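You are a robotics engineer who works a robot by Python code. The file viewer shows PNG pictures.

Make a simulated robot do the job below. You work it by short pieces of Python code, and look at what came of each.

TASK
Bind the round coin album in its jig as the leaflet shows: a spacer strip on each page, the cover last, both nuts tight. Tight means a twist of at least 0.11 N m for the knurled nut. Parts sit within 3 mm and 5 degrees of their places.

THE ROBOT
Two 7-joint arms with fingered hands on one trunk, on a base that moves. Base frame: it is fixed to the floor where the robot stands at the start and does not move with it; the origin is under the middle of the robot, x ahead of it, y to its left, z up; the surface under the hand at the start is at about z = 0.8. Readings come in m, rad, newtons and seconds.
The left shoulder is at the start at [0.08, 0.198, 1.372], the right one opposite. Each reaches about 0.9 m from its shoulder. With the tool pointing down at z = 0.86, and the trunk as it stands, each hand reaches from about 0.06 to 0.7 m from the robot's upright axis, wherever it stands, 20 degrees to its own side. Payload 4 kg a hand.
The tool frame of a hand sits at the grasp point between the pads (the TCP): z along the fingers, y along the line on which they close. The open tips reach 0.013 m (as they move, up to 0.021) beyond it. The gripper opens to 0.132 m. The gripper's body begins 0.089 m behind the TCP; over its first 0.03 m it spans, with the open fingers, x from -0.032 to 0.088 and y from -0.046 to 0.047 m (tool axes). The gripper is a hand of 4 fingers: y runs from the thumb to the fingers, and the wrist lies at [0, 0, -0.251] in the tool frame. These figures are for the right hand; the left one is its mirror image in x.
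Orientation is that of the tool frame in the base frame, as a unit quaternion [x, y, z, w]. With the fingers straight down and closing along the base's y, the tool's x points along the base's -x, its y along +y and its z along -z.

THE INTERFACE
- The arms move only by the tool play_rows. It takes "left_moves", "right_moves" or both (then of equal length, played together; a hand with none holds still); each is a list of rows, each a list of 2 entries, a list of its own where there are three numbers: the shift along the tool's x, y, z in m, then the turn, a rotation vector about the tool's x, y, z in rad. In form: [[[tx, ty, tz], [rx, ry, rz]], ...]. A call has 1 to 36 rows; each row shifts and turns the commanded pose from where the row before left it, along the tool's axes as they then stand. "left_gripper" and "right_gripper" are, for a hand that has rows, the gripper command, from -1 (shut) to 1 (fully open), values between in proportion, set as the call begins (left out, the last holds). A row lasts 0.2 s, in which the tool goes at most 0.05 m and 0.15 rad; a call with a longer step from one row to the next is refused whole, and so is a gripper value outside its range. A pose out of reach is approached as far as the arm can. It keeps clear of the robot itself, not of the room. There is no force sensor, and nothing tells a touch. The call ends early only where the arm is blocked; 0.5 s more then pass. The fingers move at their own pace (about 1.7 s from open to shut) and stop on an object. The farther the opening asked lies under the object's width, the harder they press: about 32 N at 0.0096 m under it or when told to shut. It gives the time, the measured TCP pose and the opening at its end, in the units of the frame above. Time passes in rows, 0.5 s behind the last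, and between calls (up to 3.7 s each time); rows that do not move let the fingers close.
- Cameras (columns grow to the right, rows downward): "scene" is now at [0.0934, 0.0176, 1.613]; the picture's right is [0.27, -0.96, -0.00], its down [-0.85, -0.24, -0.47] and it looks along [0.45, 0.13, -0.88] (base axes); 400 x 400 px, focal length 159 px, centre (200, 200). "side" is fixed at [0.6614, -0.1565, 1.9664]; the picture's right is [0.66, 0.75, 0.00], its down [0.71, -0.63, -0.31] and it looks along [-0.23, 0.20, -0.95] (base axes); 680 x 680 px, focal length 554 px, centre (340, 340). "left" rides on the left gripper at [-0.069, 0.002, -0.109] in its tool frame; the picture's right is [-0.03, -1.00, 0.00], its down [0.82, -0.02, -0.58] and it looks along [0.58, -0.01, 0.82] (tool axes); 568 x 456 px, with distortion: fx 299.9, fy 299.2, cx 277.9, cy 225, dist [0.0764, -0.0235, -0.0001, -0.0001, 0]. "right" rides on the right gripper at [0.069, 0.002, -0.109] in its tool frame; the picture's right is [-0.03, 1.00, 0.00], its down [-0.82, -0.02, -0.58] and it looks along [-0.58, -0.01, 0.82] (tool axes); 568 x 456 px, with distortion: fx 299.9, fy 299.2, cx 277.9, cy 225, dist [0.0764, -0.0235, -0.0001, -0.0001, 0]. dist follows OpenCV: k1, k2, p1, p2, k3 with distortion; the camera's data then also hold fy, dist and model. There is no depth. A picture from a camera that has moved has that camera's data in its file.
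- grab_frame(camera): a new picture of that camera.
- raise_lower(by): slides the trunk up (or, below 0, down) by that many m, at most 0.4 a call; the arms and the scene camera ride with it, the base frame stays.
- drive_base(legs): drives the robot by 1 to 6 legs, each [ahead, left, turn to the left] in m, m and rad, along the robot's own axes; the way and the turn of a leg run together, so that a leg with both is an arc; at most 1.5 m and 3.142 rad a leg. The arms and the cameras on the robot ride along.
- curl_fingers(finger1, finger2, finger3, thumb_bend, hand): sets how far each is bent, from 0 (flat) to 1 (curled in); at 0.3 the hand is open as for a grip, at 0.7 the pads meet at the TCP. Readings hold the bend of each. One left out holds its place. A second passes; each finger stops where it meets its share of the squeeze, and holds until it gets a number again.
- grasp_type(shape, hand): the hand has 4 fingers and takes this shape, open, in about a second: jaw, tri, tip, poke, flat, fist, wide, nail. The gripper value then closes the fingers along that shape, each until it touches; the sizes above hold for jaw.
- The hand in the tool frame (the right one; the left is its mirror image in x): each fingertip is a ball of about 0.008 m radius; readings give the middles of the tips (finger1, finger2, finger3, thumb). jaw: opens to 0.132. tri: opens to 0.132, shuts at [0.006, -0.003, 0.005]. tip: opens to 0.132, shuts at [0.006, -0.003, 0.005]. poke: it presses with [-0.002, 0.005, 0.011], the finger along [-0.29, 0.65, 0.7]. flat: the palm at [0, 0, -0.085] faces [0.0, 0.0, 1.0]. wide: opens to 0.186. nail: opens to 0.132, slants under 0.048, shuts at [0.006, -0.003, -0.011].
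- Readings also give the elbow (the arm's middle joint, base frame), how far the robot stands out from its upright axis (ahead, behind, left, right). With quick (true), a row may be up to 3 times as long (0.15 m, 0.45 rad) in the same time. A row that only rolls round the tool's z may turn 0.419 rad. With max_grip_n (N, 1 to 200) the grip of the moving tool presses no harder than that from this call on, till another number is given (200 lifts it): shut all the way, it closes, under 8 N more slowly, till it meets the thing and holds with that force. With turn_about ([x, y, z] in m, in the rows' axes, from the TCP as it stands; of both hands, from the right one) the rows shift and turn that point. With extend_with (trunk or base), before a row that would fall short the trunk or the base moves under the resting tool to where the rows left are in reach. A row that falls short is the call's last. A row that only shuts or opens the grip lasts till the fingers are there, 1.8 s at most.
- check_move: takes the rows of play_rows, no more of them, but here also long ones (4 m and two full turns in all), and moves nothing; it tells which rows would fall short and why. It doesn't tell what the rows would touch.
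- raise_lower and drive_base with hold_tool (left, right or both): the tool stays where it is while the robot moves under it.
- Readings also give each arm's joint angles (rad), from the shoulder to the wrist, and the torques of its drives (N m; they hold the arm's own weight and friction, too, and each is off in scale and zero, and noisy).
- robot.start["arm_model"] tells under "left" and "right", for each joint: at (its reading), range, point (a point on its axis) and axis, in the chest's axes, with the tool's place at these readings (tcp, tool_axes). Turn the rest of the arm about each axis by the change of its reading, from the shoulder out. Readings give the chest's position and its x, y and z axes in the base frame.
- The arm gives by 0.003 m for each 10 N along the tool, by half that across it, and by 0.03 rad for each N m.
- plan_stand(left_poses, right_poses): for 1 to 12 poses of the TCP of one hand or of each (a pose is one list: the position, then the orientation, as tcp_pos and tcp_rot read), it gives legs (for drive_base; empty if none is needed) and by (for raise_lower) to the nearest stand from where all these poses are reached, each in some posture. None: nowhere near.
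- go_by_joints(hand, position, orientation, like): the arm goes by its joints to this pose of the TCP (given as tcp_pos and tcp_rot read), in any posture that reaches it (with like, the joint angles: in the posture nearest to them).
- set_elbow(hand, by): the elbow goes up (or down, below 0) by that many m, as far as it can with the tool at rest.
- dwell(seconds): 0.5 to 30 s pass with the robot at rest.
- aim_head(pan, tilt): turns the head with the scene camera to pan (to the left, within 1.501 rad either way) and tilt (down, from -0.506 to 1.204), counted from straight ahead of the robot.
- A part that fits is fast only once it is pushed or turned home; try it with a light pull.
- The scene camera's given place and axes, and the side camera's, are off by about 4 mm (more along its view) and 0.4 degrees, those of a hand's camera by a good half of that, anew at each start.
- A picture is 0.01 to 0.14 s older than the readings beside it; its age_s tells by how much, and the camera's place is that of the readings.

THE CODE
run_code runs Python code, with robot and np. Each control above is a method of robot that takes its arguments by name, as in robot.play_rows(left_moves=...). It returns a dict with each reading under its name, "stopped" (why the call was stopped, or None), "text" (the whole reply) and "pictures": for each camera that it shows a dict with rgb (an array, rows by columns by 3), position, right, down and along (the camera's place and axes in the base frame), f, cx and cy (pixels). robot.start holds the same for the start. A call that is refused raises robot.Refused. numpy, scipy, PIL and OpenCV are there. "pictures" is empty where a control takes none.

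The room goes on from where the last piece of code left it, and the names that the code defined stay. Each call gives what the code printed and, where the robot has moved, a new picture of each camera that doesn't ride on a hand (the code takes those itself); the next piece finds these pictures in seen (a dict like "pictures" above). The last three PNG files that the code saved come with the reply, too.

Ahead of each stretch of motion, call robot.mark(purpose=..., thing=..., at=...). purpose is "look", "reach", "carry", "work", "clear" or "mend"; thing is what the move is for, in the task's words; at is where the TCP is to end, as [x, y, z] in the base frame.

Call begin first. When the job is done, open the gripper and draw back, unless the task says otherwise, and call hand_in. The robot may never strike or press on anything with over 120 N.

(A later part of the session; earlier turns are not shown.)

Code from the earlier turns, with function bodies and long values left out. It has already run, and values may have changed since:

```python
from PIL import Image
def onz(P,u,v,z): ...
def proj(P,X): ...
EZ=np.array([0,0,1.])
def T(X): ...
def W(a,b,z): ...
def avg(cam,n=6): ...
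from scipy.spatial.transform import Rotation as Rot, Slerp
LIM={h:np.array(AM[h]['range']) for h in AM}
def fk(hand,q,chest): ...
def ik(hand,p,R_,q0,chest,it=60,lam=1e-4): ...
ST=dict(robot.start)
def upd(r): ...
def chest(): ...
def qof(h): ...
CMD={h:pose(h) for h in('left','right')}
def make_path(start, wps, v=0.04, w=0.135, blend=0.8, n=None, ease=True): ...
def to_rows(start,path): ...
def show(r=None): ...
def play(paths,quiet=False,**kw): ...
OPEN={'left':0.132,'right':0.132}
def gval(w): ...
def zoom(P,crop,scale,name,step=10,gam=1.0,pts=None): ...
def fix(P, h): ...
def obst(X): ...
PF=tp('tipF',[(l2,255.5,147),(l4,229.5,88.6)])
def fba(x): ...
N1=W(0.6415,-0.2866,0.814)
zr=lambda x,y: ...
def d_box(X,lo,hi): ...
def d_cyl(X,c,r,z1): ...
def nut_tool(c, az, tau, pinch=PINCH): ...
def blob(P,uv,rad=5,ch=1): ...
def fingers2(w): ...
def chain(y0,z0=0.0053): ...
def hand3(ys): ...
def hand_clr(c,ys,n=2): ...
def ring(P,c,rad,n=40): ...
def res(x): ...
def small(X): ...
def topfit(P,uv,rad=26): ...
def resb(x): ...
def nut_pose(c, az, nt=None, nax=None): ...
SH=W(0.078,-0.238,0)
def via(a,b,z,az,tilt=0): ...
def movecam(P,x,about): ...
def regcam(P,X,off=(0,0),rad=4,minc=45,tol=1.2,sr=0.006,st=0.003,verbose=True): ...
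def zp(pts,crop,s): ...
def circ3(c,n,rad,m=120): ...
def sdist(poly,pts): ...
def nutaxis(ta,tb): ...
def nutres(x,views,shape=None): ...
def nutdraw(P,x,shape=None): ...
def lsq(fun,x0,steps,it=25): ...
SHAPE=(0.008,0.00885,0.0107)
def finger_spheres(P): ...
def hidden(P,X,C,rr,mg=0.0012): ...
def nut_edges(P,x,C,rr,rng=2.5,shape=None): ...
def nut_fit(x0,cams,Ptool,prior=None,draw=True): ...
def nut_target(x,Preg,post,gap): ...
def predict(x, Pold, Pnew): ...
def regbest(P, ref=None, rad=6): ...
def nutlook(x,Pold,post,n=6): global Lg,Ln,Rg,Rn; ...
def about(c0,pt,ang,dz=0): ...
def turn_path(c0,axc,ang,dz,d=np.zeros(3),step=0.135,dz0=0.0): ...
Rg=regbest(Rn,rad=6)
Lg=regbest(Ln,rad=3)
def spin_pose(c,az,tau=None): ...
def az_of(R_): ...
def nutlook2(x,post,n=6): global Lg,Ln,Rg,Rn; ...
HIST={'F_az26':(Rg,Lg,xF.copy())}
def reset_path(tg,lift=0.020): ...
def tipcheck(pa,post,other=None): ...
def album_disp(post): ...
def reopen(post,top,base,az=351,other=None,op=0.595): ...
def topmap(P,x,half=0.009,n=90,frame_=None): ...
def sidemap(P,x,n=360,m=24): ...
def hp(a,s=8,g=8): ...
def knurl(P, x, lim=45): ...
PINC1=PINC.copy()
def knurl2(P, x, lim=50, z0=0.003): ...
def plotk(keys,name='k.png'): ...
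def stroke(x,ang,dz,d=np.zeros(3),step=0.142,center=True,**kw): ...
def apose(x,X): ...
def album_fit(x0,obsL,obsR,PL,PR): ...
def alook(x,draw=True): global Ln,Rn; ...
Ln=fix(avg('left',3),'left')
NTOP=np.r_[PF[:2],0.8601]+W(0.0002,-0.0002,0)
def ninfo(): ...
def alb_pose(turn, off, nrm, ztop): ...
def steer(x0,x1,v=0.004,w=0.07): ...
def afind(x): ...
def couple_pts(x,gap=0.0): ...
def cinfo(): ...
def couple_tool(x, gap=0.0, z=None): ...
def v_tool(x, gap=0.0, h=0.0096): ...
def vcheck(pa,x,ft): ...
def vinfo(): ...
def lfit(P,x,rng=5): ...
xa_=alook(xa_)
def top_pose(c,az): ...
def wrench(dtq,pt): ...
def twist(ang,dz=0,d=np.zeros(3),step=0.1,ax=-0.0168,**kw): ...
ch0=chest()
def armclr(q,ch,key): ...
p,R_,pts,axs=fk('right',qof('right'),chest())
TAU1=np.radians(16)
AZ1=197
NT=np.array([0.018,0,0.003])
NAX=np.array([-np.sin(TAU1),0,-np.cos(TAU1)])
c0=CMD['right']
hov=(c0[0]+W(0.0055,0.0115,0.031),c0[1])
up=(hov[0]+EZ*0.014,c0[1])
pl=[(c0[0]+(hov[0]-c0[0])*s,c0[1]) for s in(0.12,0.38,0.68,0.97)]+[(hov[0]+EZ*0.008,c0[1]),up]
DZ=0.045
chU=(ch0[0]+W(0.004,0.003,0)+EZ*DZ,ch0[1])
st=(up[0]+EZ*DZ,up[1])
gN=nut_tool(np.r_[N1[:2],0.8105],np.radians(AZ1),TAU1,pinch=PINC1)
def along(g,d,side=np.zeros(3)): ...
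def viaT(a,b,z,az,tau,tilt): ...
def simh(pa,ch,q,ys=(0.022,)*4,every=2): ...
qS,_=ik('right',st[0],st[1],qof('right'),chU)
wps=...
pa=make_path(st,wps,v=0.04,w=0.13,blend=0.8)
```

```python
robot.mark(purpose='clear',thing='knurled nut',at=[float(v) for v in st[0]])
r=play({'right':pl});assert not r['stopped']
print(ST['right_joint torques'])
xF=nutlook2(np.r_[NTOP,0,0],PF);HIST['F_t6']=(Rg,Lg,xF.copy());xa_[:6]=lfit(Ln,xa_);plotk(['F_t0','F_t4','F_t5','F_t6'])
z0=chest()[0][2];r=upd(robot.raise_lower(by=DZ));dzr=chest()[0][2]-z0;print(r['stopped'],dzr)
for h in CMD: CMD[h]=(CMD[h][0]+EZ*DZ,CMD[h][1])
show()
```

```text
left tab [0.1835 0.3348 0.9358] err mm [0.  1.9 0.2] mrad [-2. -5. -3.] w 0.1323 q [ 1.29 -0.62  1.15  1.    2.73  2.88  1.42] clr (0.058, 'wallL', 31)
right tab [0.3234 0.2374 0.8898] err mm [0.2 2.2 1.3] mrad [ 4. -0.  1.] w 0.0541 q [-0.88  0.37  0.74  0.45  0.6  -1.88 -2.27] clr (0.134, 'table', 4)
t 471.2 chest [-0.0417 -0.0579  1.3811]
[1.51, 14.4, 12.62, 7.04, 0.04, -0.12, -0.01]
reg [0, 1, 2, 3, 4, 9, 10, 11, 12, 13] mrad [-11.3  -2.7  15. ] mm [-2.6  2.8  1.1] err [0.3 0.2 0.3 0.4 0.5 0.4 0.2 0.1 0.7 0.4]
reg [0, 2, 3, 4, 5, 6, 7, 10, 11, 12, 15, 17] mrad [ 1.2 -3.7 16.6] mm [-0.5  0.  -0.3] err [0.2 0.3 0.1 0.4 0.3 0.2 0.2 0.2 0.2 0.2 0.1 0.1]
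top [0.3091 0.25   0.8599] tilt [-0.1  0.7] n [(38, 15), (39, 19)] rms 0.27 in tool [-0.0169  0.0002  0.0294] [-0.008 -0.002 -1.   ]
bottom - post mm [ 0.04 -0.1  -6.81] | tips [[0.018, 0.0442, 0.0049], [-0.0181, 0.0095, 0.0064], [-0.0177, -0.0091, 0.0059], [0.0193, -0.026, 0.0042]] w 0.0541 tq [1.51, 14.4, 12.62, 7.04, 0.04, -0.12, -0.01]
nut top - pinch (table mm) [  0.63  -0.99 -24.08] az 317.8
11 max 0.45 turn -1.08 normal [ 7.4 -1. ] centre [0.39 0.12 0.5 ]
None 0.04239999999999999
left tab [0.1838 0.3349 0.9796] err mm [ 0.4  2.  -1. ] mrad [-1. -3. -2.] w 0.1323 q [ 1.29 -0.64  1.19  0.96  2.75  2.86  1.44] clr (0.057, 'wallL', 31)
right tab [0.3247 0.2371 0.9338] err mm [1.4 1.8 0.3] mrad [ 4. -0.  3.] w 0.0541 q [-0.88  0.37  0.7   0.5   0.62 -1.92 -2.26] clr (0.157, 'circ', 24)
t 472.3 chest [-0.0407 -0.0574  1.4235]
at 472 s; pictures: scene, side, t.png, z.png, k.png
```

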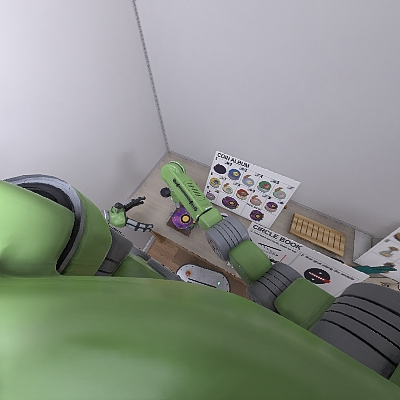

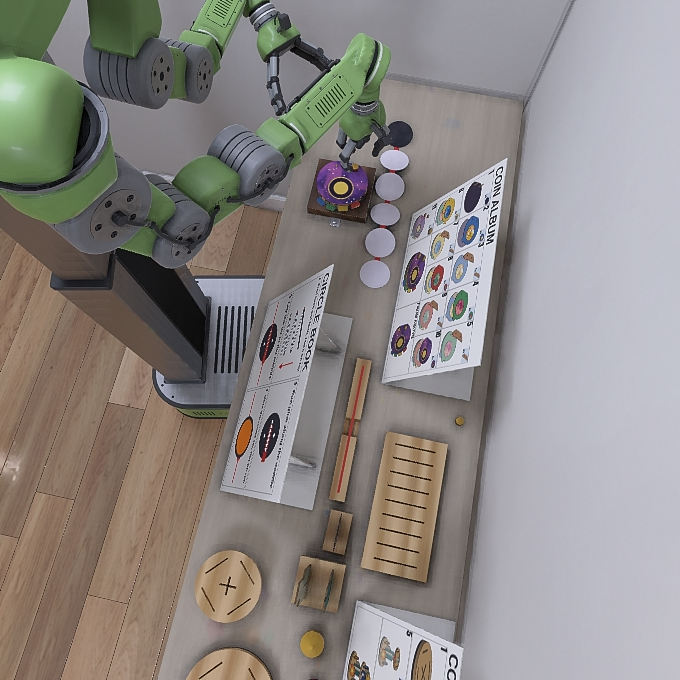

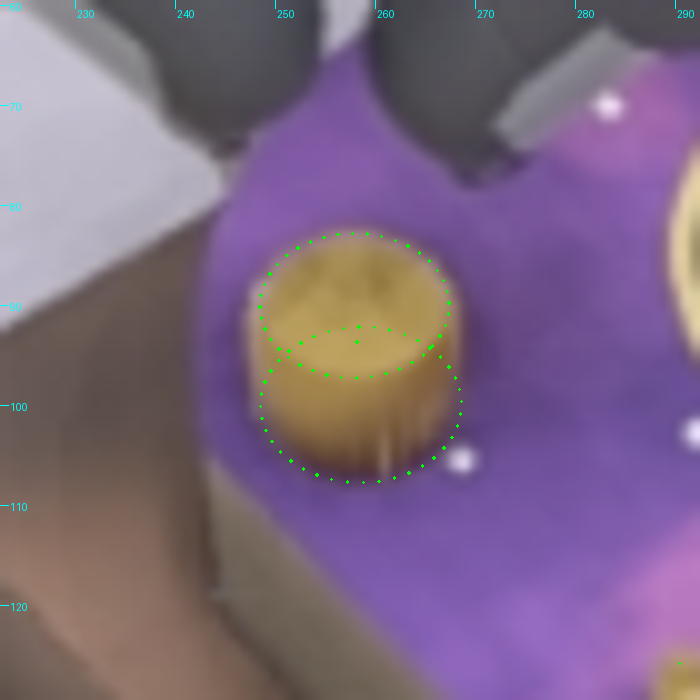

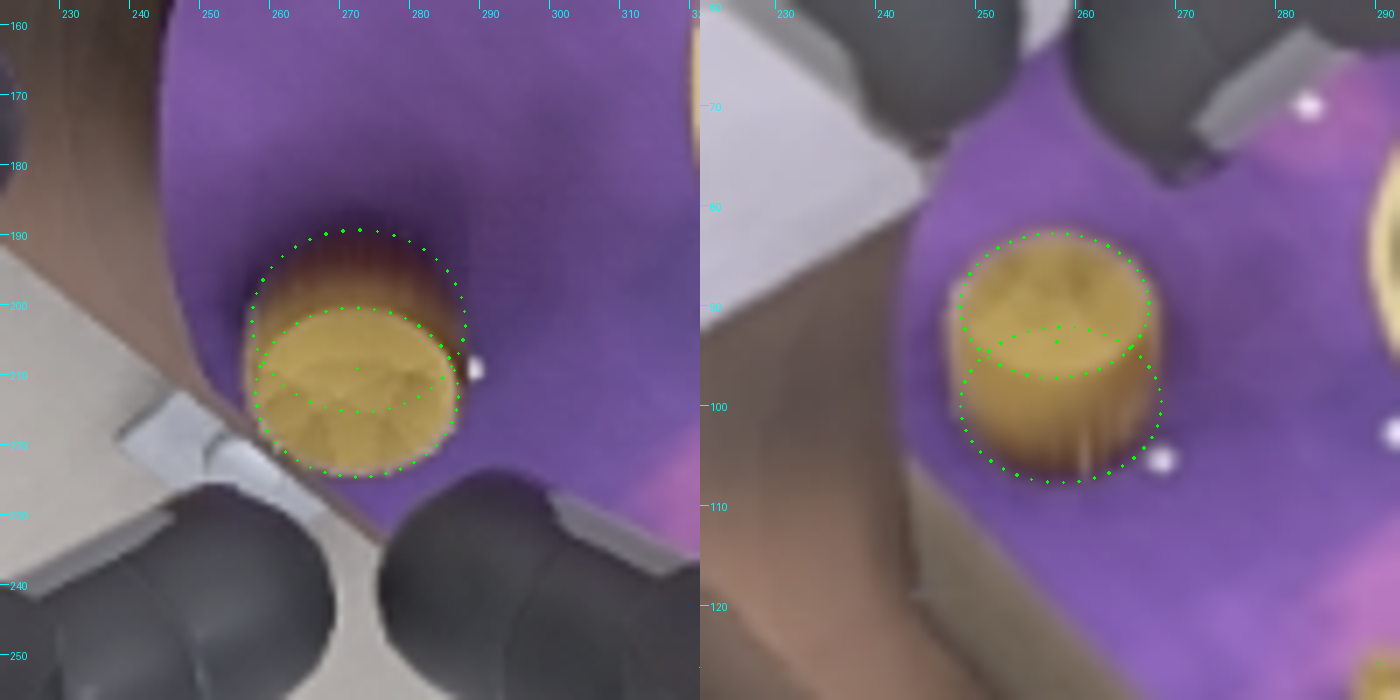

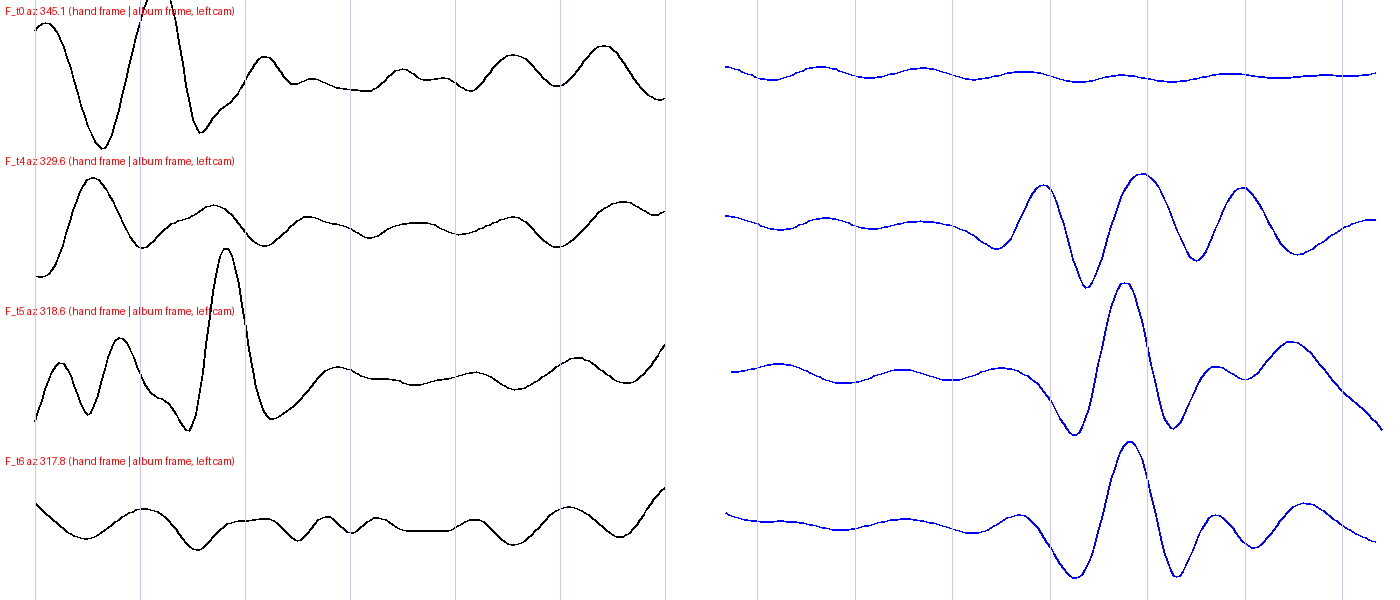

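```python
wps=[viaT(0.40,0.10,1.0,290,0,10),viaT(0.47,-0.13,1.04,245,3,16),viaT(0.505,-0.325,1.02,208,8,12),viaT(0.60,-0.325,0.93,199,14,3),along(gN,0.068,W(0,-0.007,0))+(0.025,)]
pa=make_path(CMD['right'],wps,v=0.04,w=0.13,blend=0.8);simh(pa,chest(),qof('right'),every=50)
r=robot.check_move(right_moves=to_rows(CMD['right'],pa));assert r['text'].startswith('every'),r['text']
robot.mark(purpose='reach',thing='second knurled nut',at=[float(v) for v in gN[0]])
r=play({'right':pa},right_gripper=gval(0.030),max_grip_n=6)
print(ST['right_fingertips'],armclr(qof('right'),chest(),('circ','alb')))
robot.grab_frame(camera='right');RA=fix(avg('right',6),'right');Image.fromarray(RA['rgb']).resize((1136,912),Image.LANCZOS).save('r.png')
uv=proj(RA,np.r_[N1[:2],0.812]);print(uv);zoom(RA,(int(uv[0])-45,int(uv[1])-45,int(uv[0])+45,int(uv[1])+45),9,'z.png',step=10,pts=ring(RA,np.r_[N1[:2],0.812],0.008))
```

```text
0 [0.327 0.229 0.937] 316 ((0.1568, 'alb', 72), {'circ': 0.154, 'alb': 0.263}) e 0.000 dq 0.05 [-0.87  0.33  0.75  0.53  0.63 -1.94 -2.23]
23 [ 0.639 -0.294  0.886] 197 ((0.0208, 'alb', 101), {'circ': 0.053, 'alb': 0.053}) e 0.000 dq 0.02 [ 0.37  0.26  0.7   0.5   0.55 -1.44 -1.64]
min hand (0.0208, 'alb', 101) arm 0.053 0.053
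left tab [0.1852 0.3332 0.9807] err mm [1.7 0.3 0.1] mrad [-1. -3. -2.] w 0.1323 q [ 1.29 -0.64  1.19  0.96  2.75  2.86  1.44] clr (0.059, 'wallL', 31)
right tab [ 0.6379 -0.2957  0.8853] err mm [-1.1 -1.3 -0.7] mrad [-3. -3. -0.] w 0.0297 q [ 0.37  0.25  0.71  0.51  0.55 -1.44 -1.65] clr (0.024, 'alb', 2)
t 477.7 chest [-0.0406 -0.0601  1.4238]
[[0.0179, 0.023, 0.0059], [-0.0176, 0.0233, 0.0053], [-0.0176, -0.0223, 0.0051], [0.0191, -0.0231, 0.0047]] ({'circ': 0.052, 'alb': 0.056}, array([ 0.274, -0.269,  1.194]))
[285.9484 130.8736]
at 478 s; pictures: scene, side, r.png, z.png
```

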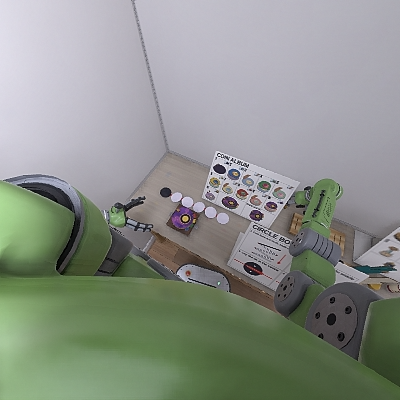

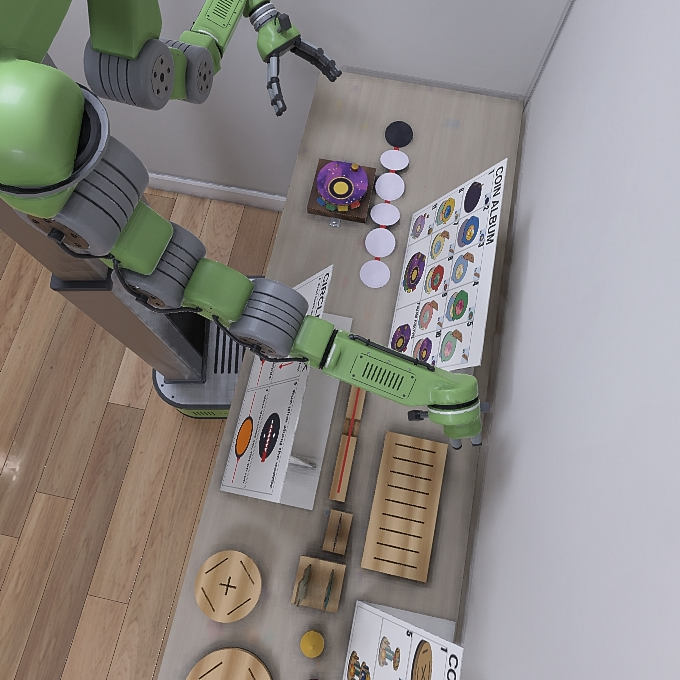

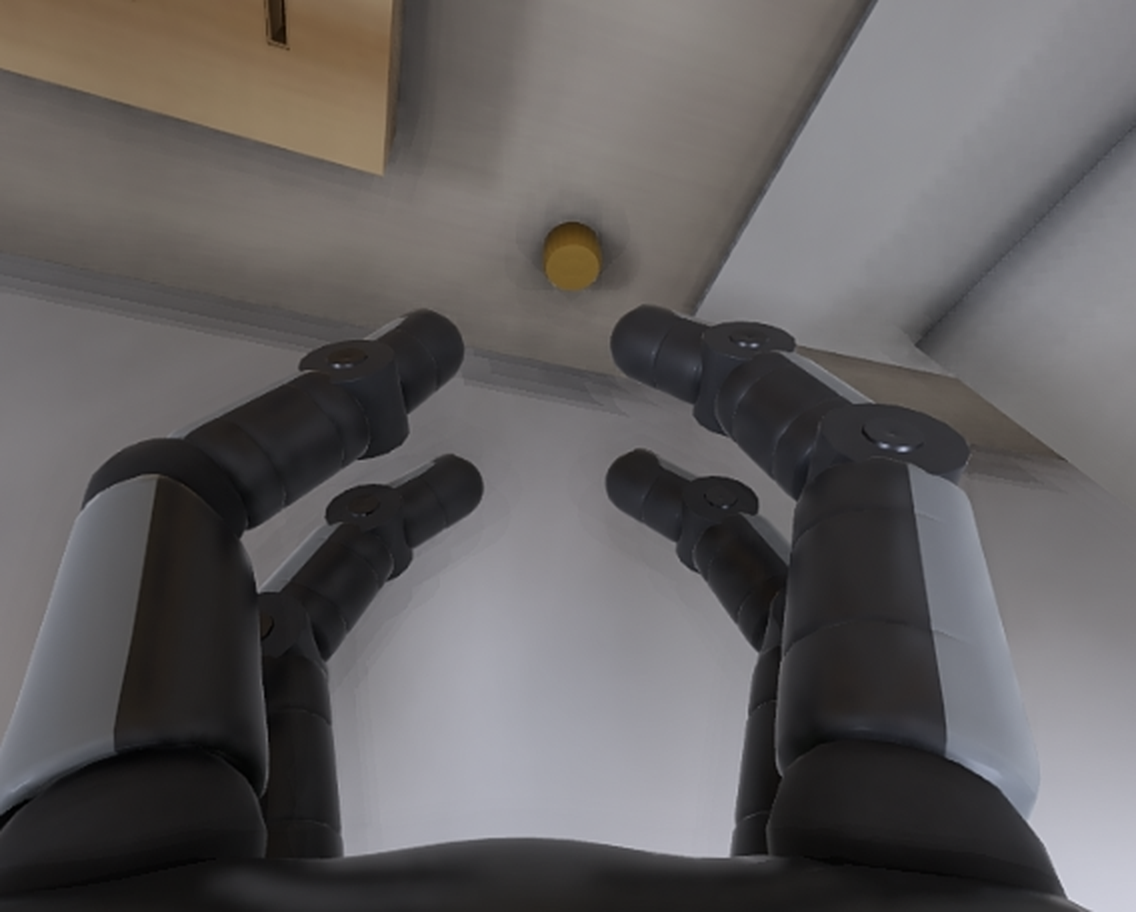

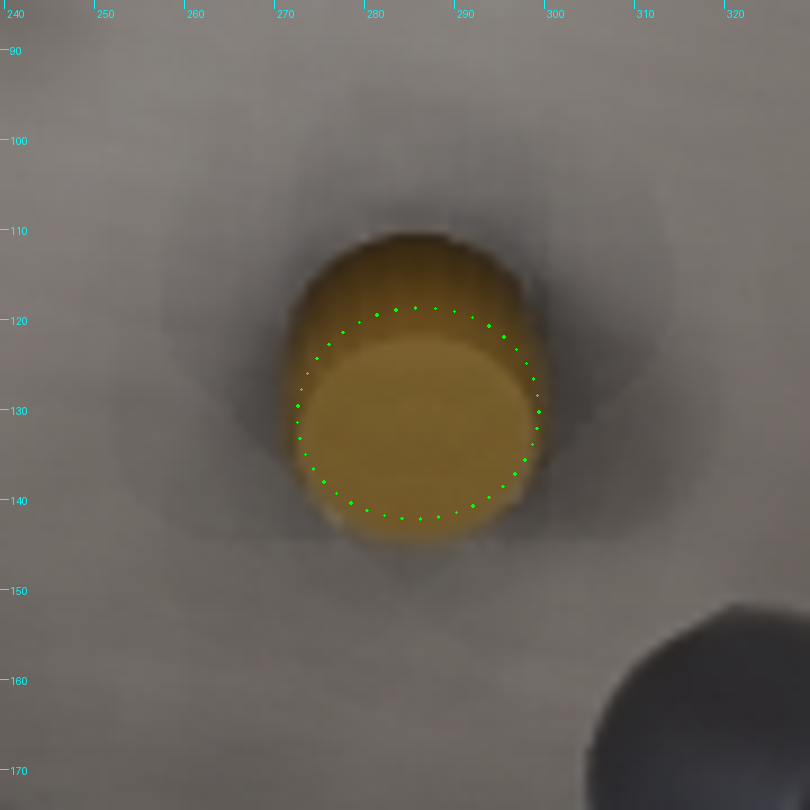

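```python
def tfit(cams,x0,zs=0.004,draw=True):
    # upright nut on the table, from one or more pictures of the hand camera
    x=np.r_[x0,0,0]
    for rng in(4.0,2.0,1.5):
        vs=[]
        for P in cams:
            C,rr=finger_spheres(P);vs.append(nut_edges(P,x,C,rr,rng))
        def fun(y):
            e=nutres(np.r_[y,0,0],vs,SHAPE);e=np.sign(e)*np.sqrt(2*0.16*(np.sqrt(1+e*e/0.16)-1));return np.r_[e,(y-x0)/np.array([.01,.01,zs])]
        y,e,sd=lsq(fun,x[:3],np.array([1e-4]*3),it=10);x=np.r_[y,0,0]
    P=cams[-1];print('top',np.round(T(x[:3]),4),'n',[(len(v[1]),len(v[2])) for v in vs],'rms %.2f'%e.std(),'in tool',np.round((x[:3]-P['toolp'])@P['toolR'],4))
    if draw:
        u0,v0=proj(P,x[:3]-EZ*0.005).astype(int);zoom(P,(u0-55,v0-45,u0+55,v0+45),8,'z.png',step=10,gam=0.7,pts=nutdraw(P,x,SHAPE))
    return x[:3]
n0=onz(RA,(285.8,133.6),0.812);print(T(n0))
for nm,uv,z in(('table edge',(0,128),0.802),('table edge',(220,174),0.802),('table edge',(310,190),0.802),('foot corner',(348,157),0.805),('foot edge',(437,2),0.805),('rack corner',(192,87),0.824)): print(nm,np.round(T(onz(RA,uv,z)),4))
nT=tfit([RA],n0,zs=0.02)
```

```text
Traceback (most recent call last):
  File "code270", line 15, in <module>
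    n0=onz(RA,(285.8,133.6),0.812);print(T(n0))
TypeError: onz() missing 1 required positional argument: 'z'
at 478 s; pictures: none, as the robot has not moved
```

```python
n0=onz(RA,285.8,133.6,0.812);print(T(n0))
for nm,uv,z in(('table edge',(0,128),0.802),('table edge',(220,174),0.802),('table edge',(310,190),0.802),('foot corner',(348,157),0.805),('foot edge',(437,2),0.805),('rack corner',(192,87),0.824)): print(nm,np.round(T(onz(RA,*uv,z)),4))
nT=tfit([RA],n0,zs=0.02)
```

```text
[ 0.6433 -0.2861  0.812 ]
table edge [ 0.6942 -0.4514  0.802 ]
table edge [ 0.6953 -0.3203  0.802 ]
table edge [ 0.6936 -0.251   0.802 ]
foot corner [ 0.6547 -0.2384  0.805 ]
foot edge [ 0.5669 -0.2392  0.805 ]
rack corner [ 0.6228 -0.3399  0.824 ]
top [ 0.6444 -0.2858  0.8105] n [(40, 19)] rms 0.18 in tool [0.0124 0.0088 0.0724]
at 478 s; pictures: z.png
```

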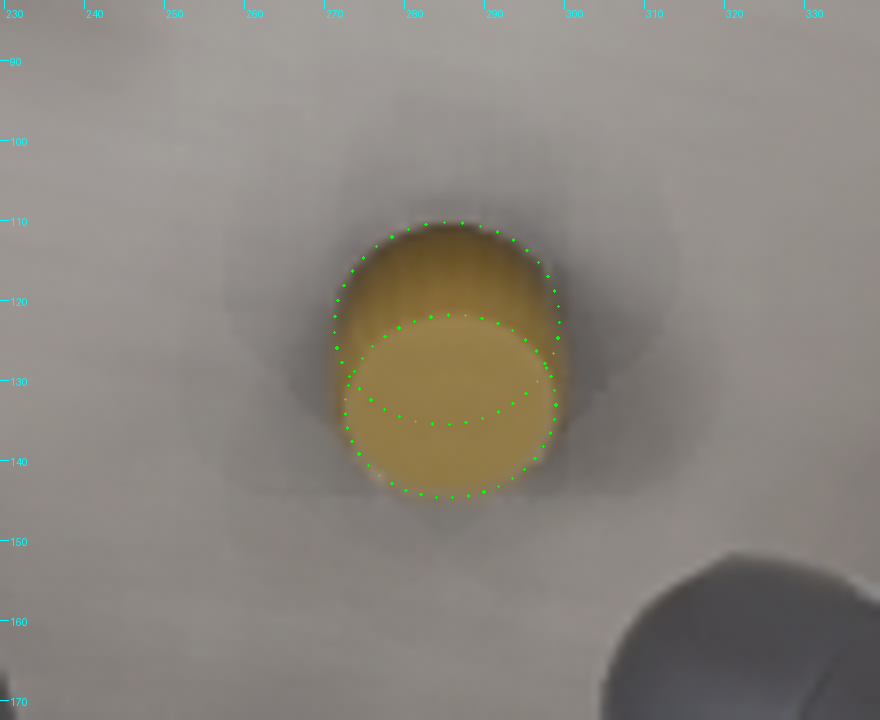

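```python
nT=np.r_[onz(RA,*proj(RA,nT),0.8115)[:2],0.8115];print(T(nT))
gN=nut_tool(nT-EZ*0.0015,np.radians(AZ1),TAU1,pinch=PINC1);print(hand_clr(gN,(0.023,)*4,3))
tg=(gN[0]+EZ*0.011+W(0.001,0.001,0),gN[1])
pa=make_path(CMD['right'],[along(tg,0.015)+(0.018,),tg+(0.008,)],blend=0.6);simh(pa,chest(),qof('right'),every=50)
r=robot.check_move(right_moves=to_rows(CMD['right'],pa));assert r['text'].startswith('every'),r['text']
r=play({'right':pa});print(ST['right_joint torques'])
robot.grab_frame(camera='right');RB=fix(avg('right',6),'right');Image.fromarray(RB['rgb']).resize((1136,912),Image.LANCZOS).save('r.png')
nT2=tfit([RA,RB],nT,zs=0.02);nT3=tfit([RB],nT2,zs=0.02)
```

```text
[ 0.6437 -0.286   0.8115]
[(0.0102, 'wall', 48), (0.0123, 'foot', 25), (0.0183, 'alb', 102)]
0 [ 0.64  -0.293  0.883] 197 ((0.0205, 'alb', 104), {'circ': 0.053, 'alb': 0.05}) e 0.000 dq 0.02 [ 0.36  0.27  0.69  0.5   0.54 -1.43 -1.64]
6 [ 0.66  -0.28   0.831] 197 ((0.0095, 'wall', 48), {'circ': 0.059, 'alb': 0.016}) e 0.000 dq 0.01 [ 0.33  0.56  0.34  0.35  0.45 -1.16 -1.73]
min hand (0.0095, 'wall', 48) arm 0.052 0.016
left tab [0.1854 0.3333 0.9806] err mm [1.9 0.4 0. ] mrad [-1. -2. -2.] w 0.1323 q [ 1.29 -0.64  1.19  0.96  2.75  2.86  1.43] clr (0.06, 'wallL', 31)
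right tab [ 0.6598 -0.2811  0.8306] err mm [-0.3 -0.8 -0.5] mrad [-1. -2. -0.] w 0.0297 q [ 0.33  0.55  0.34  0.35  0.46 -1.16 -1.74] clr (0.009, 'wall', 8)
t 479.5 chest [-0.0401 -0.0601  1.4238]
[1.15, 14.95, 11.79, 6.72, 0.16, 0.02, 0.03]
top [ 0.646  -0.2849  0.8078] n [(39, 19), (24, 12)] rms 0.43 in tool [0.0209 0.     0.017 ]
top [ 0.6429 -0.2845  0.8117] n [(40, 18)] rms 0.25 in tool [0.0225 0.0014 0.0124]
at 479 s; pictures: scene, side, r.png, z.png
```

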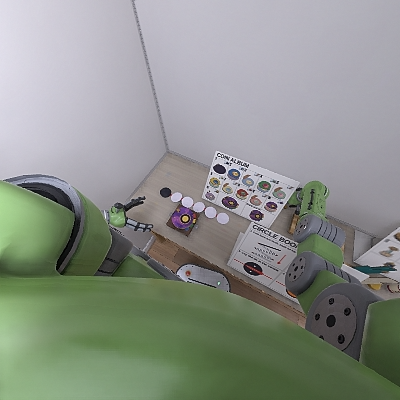

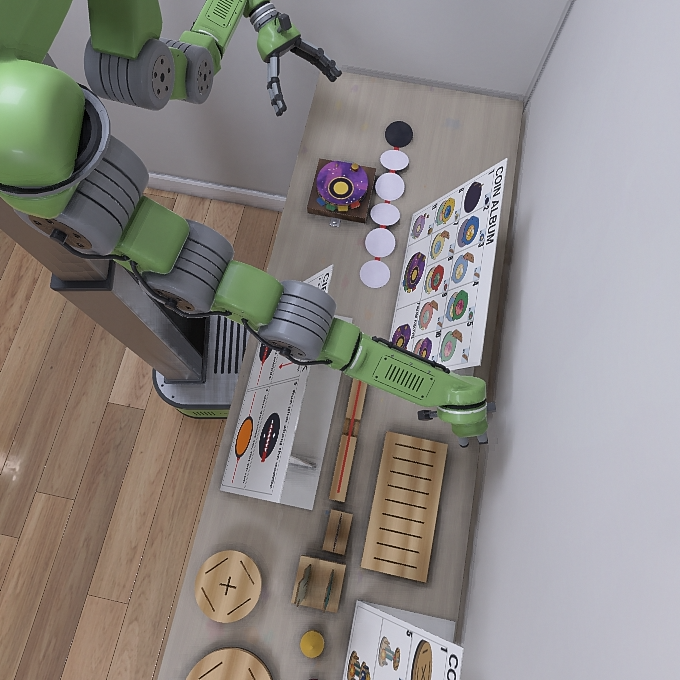

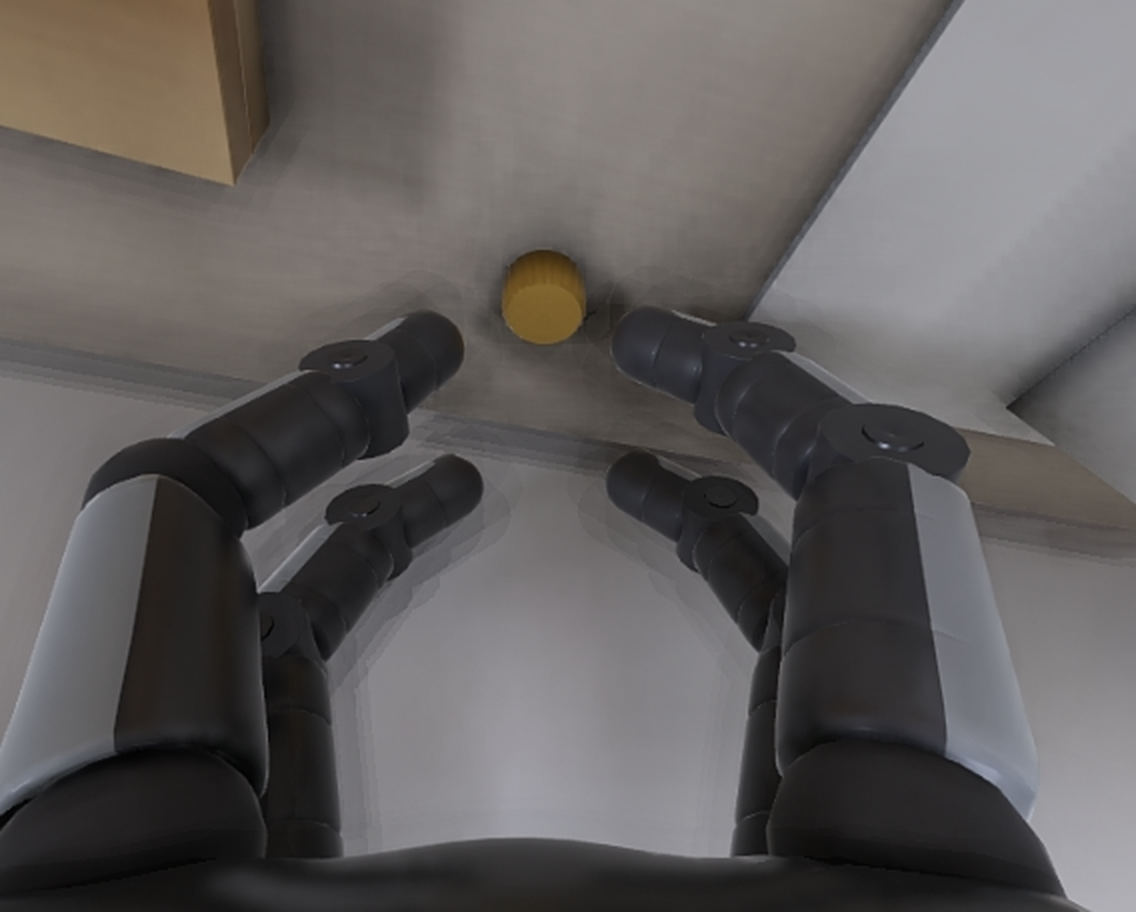

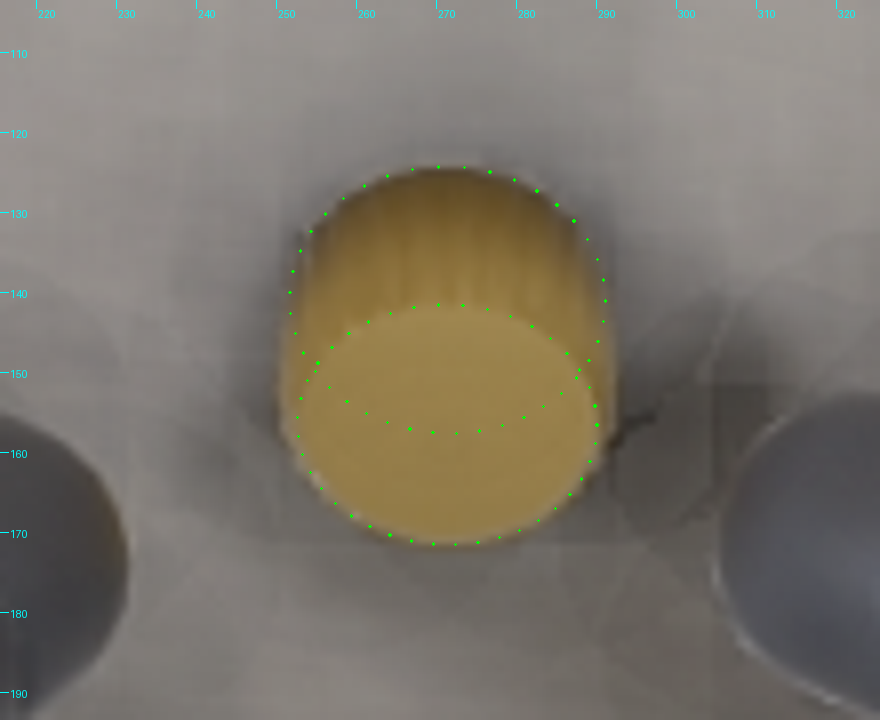

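```python
ftsave=ST['right_fingertips']
for k,ft in(('F_t6',[[0.018,0.0442,0.0049],[-0.0181,0.0095,0.0064],[-0.0177,-0.0091,0.0059],[0.0193,-0.026,0.0042]]),('F_start5',[[0.018,0.074,0.005],[-0.018,0.025,0.005],[-0.018,-0.025,0.005],[0.018,-0.074,0.005]]),('F_start3',[[0.018,0.025,0.005],[-0.018,0.074,0.005],[-0.018,-0.074,0.005],[0.018,-0.025,0.005]])):
    ST['right_fingertips']=ft;P,_,x=HIST[k];print(k,np.round(T(x[:3]),4),end=' -> ');tfit([P],x[:3],zs=0.02,draw=False)
ST['right_fingertips']=ftsave
```

```text
F_t6 [0.3091 0.25   0.8599] -> top [0.3124 0.2475 0.8669] n [(31, 12)] rms 0.46 in tool [-0.0127 -0.0001  0.0224]
F_start5 [0.3094 0.2498 0.8601] -> top [0.3093 0.2498 0.8598] n [(40, 12)] rms 0.24 in tool [-0.0176  0.0006  0.0043]
F_start3 [0.3089 0.2497 0.8608] -> top [0.3084 0.2498 0.8599] n [(40, 15)] rms 0.23 in tool [0.0168 0.0023 0.0028]
at 479 s; pictures: none, as the robot has not moved
```

```python
nT=nT3+EZ*0.0003;c0=CMD['right'];d=(nT-EZ*0.0019)-(RB['toolp']+RB['toolR']@PINC1);print(np.round(1000*T(d),1))
pa=[(c0[0]+d*[a,a,s],c0[1]) for a,s in((0.4,0.2),(0.9,0.55),(1,0.85),(1,1))]
robot.mark(purpose='reach',thing='second knurled nut',at=[float(v) for v in pa[-1][0]])
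tq1=np.array(ST['right_joint torques']);r=play({'right':pa});print(np.array(ST['right_joint torques'])-tq1,ST['right_fingertips'])
robot.grab_frame(camera='right');RB2=fix(avg('right',6),'right');Image.fromarray(RB2['rgb']).resize((1136,912),Image.LANCZOS).save('r.png')
nT4=tfit([RB2],nT3,zs=0.02);print('top - pinch',np.round(1000*T(nT4-RB2['toolp']-RB2['toolR']@PINC1),1))
```

```text
[-2.4  0.7 -9.6]
left tab [0.1854 0.3333 0.9807] err mm [1.9 0.4 0.1] mrad [-1. -2. -2.] w 0.1323 q [ 1.29 -0.64  1.19  0.96  2.75  2.86  1.43] clr (0.06, 'wallL', 31)
right tab [ 0.6594 -0.2792  0.8218] err mm [1.6 0.4 0.3] mrad [-1. -2. -0.] w 0.0297 q [ 0.33  0.57  0.3   0.34  0.45 -1.13 -1.75] clr (0.011, 'wall', 8)
t 481.2 chest [-0.0401 -0.06    1.4238]
[-0.16  0.22 -0.07 -0.03 -0.04  0.09  0.  ] [[0.0179, 0.023, 0.0059], [-0.0176, 0.0233, 0.0053], [-0.0176, -0.0223, 0.0051], [0.0191, -0.0231, 0.0047]]
top [ 0.6426 -0.2844  0.8101] n [(40, 19)] rms 0.30 in tool [ 0.0188 -0.0011  0.0044]
top - pinch [-0.4 -1.2  0.7]
at 481 s; pictures: scene, side, r.png, z.png
```

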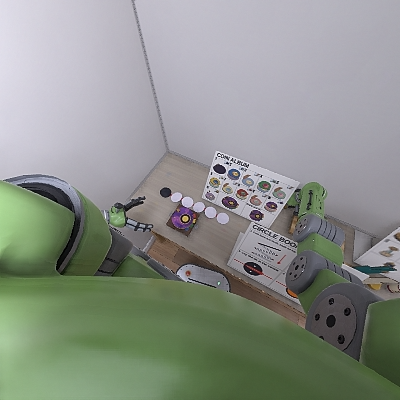

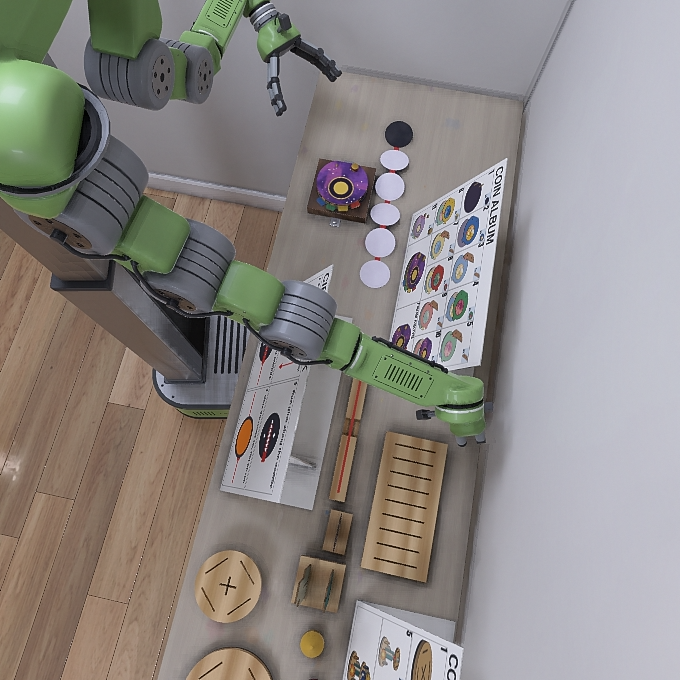

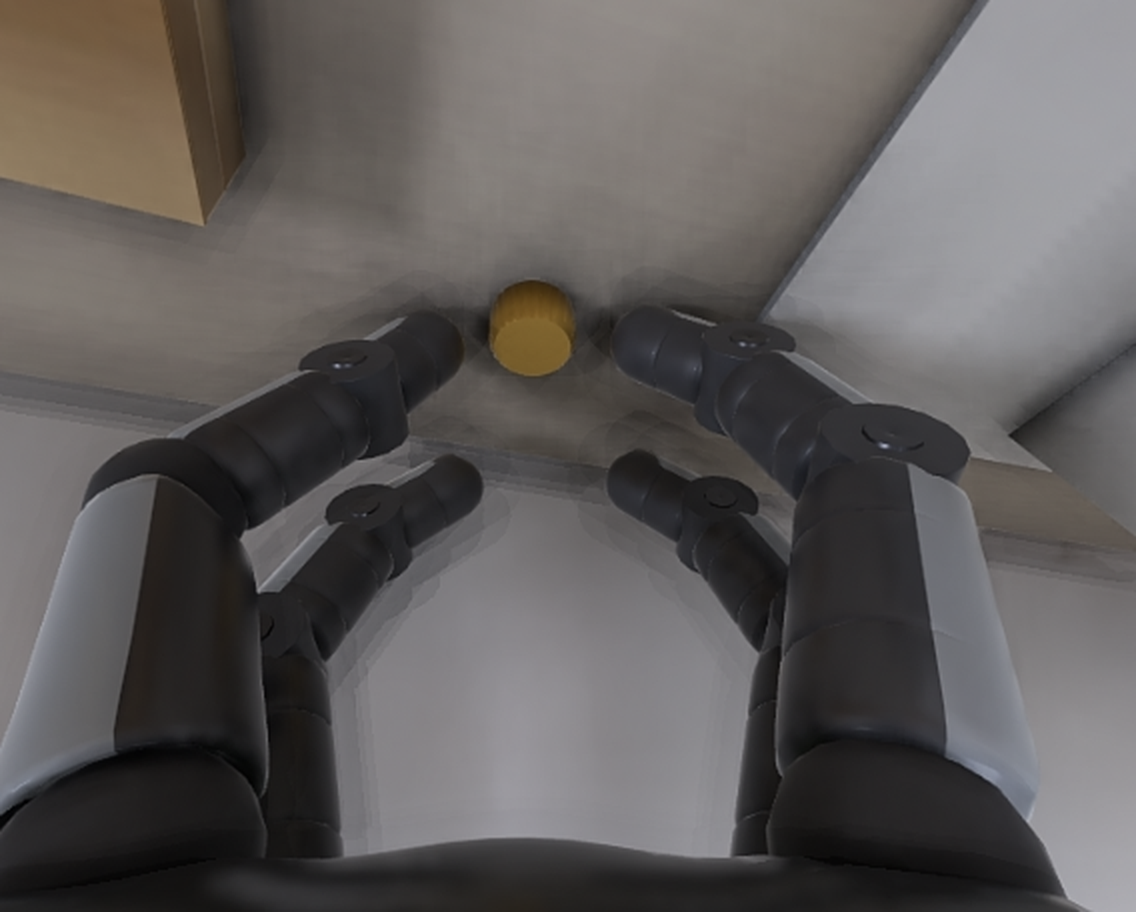

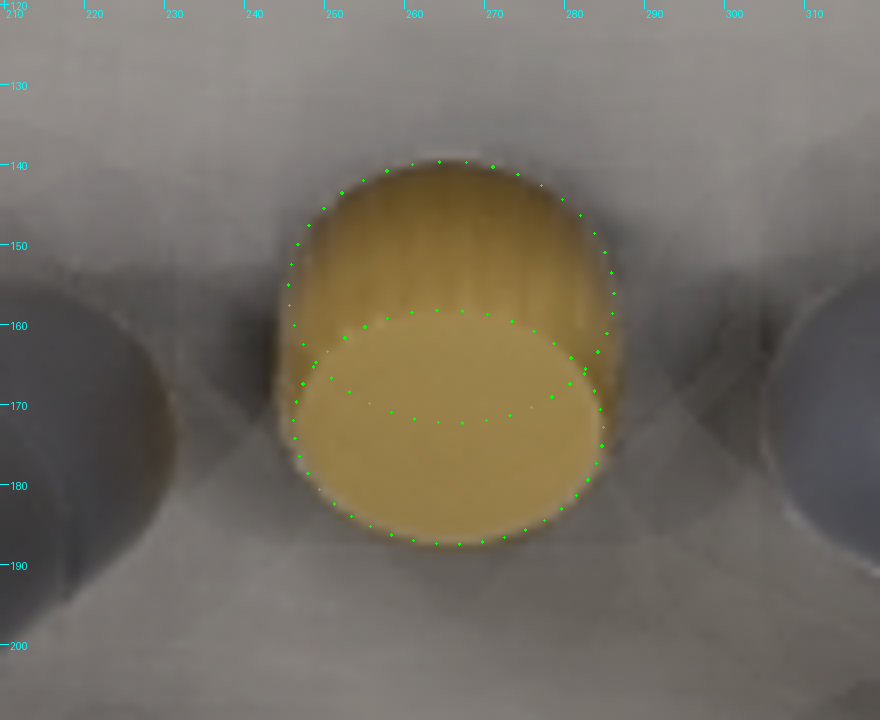

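```python
c0=CMD['right'];d=W(-0.0005,-0.0006,-0.0013)
r=play({'right':[(c0[0]+d,c0[1])]},max_grip_n=7);print(np.array(ST['right_joint torques'])-tq1,ST['right_fingertips'])
robot.grab_frame(camera='right');RB2=fix(avg('right',6),'right')
nT4=tfit([RB2],nT4,zs=0.02);print('top - pinch',np.round(1000*T(nT4-RB2['toolp']-RB2['toolR']@PINC1),1))
```

```text
left tab [0.1853 0.3334 0.9807] err mm [1.9 0.5 0.1] mrad [-1. -2. -2.] w 0.1323 q [ 1.29 -0.64  1.19  0.96  2.75  2.86  1.43] clr (0.06, 'wallL', 31)
right tab [ 0.659  -0.2791  0.8214] err mm [1.7 1.  1.2] mrad [-1. -2. -0.] w 0.0297 q [ 0.33  0.58  0.29  0.34  0.45 -1.12 -1.75] clr (0.011, 'wall', 8)
t 481.7 chest [-0.0402 -0.06    1.4238]
[ 0.27  0.49 -0.04 -0.41 -0.03  0.04 -0.05] [[0.0179, 0.023, 0.0059], [-0.0176, 0.0233, 0.0053], [-0.0176, -0.0223, 0.0051], [0.0191, -0.0231, 0.0047]]
top [ 0.6426 -0.284   0.8109] n [(41, 18)] rms 0.31 in tool [ 0.0185 -0.0009  0.0035]
top - pinch [-0.4 -1.1  1.7]
at 482 s; pictures: scene, side, z.png
```

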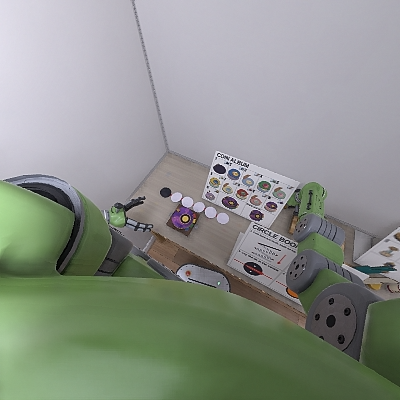

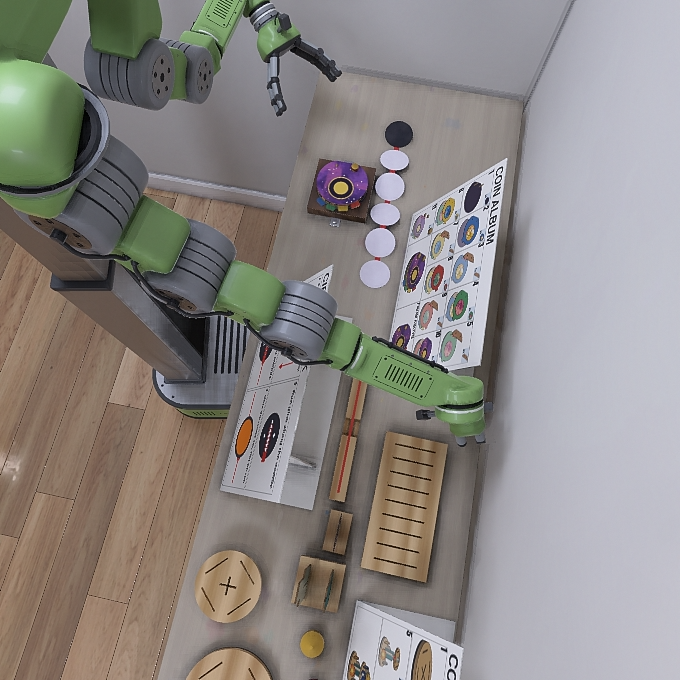

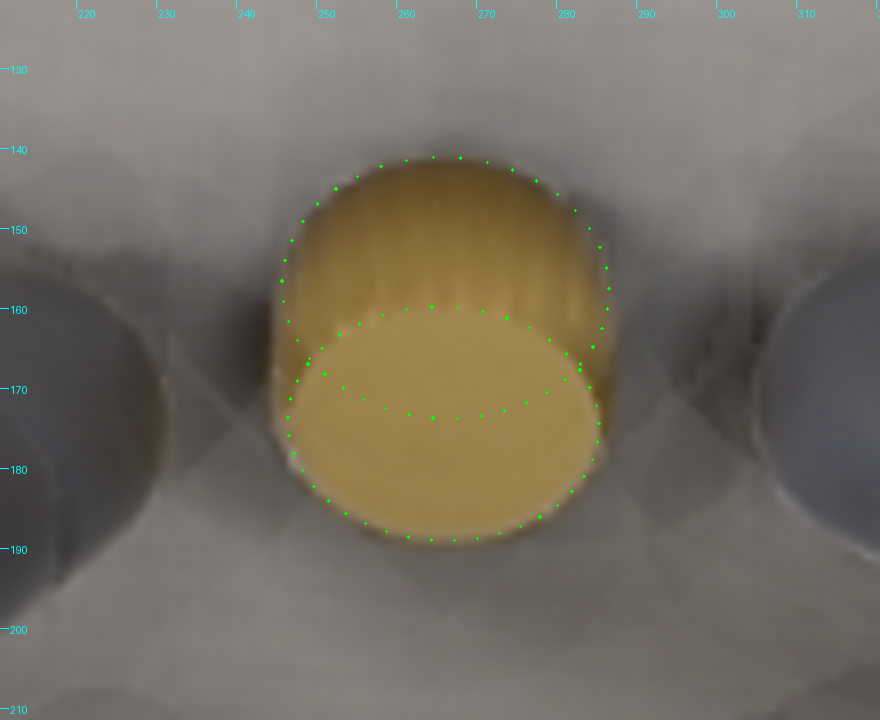

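```python
r=upd(robot.curl_fingers(finger1=0.682,thumb_bend=0.668,hand='right'));print(ST['right_bend'],ST['right_fingertips'],ST['right_grip_width'],np.array(ST['right_joint torques'])-tq1);show()
robot.grab_frame(camera='right');RB3=fix(avg('right',6),'right');Image.fromarray(RB3['rgb']).resize((1136,912),Image.LANCZOS).save('r.png')
nT5=tfit([RB3],nT4,zs=0.001)
```

```text
[0.62, 0.61, 0.61, 0.66] [[0.0183, 0.0208, 0.0069], [-0.0176, 0.0233, 0.0053], [-0.0176, -0.0223, 0.0051], [0.0192, -0.0156, 0.0044]] 0.0206 [ 0.82 -0.51 -1.55 -1.35 -0.34 -0.21 -0.1 ]
left tab [0.185  0.3337 0.9806] err mm [1.6 0.8 0. ] mrad [-1. -3. -2.] w 0.1323 q [ 1.29 -0.64  1.19  0.96  2.75  2.86  1.44] clr (0.059, 'wallL', 31)
right tab [ 0.6588 -0.277   0.8232] err mm [1.5 3.2 3. ] mrad [-5. -7.  1.] w 0.0206 q [ 0.33  0.58  0.3   0.34  0.45 -1.13 -1.75] clr (0.012, 'wall', 8)
t 482.7 chest [-0.0406 -0.0597  1.4238]
top [ 0.6418 -0.2819  0.8107] n [(37, 18)] rms 0.30 in tool [0.0191 0.0021 0.0045]
at 483 s; pictures: scene, side, r.png, z.png
```

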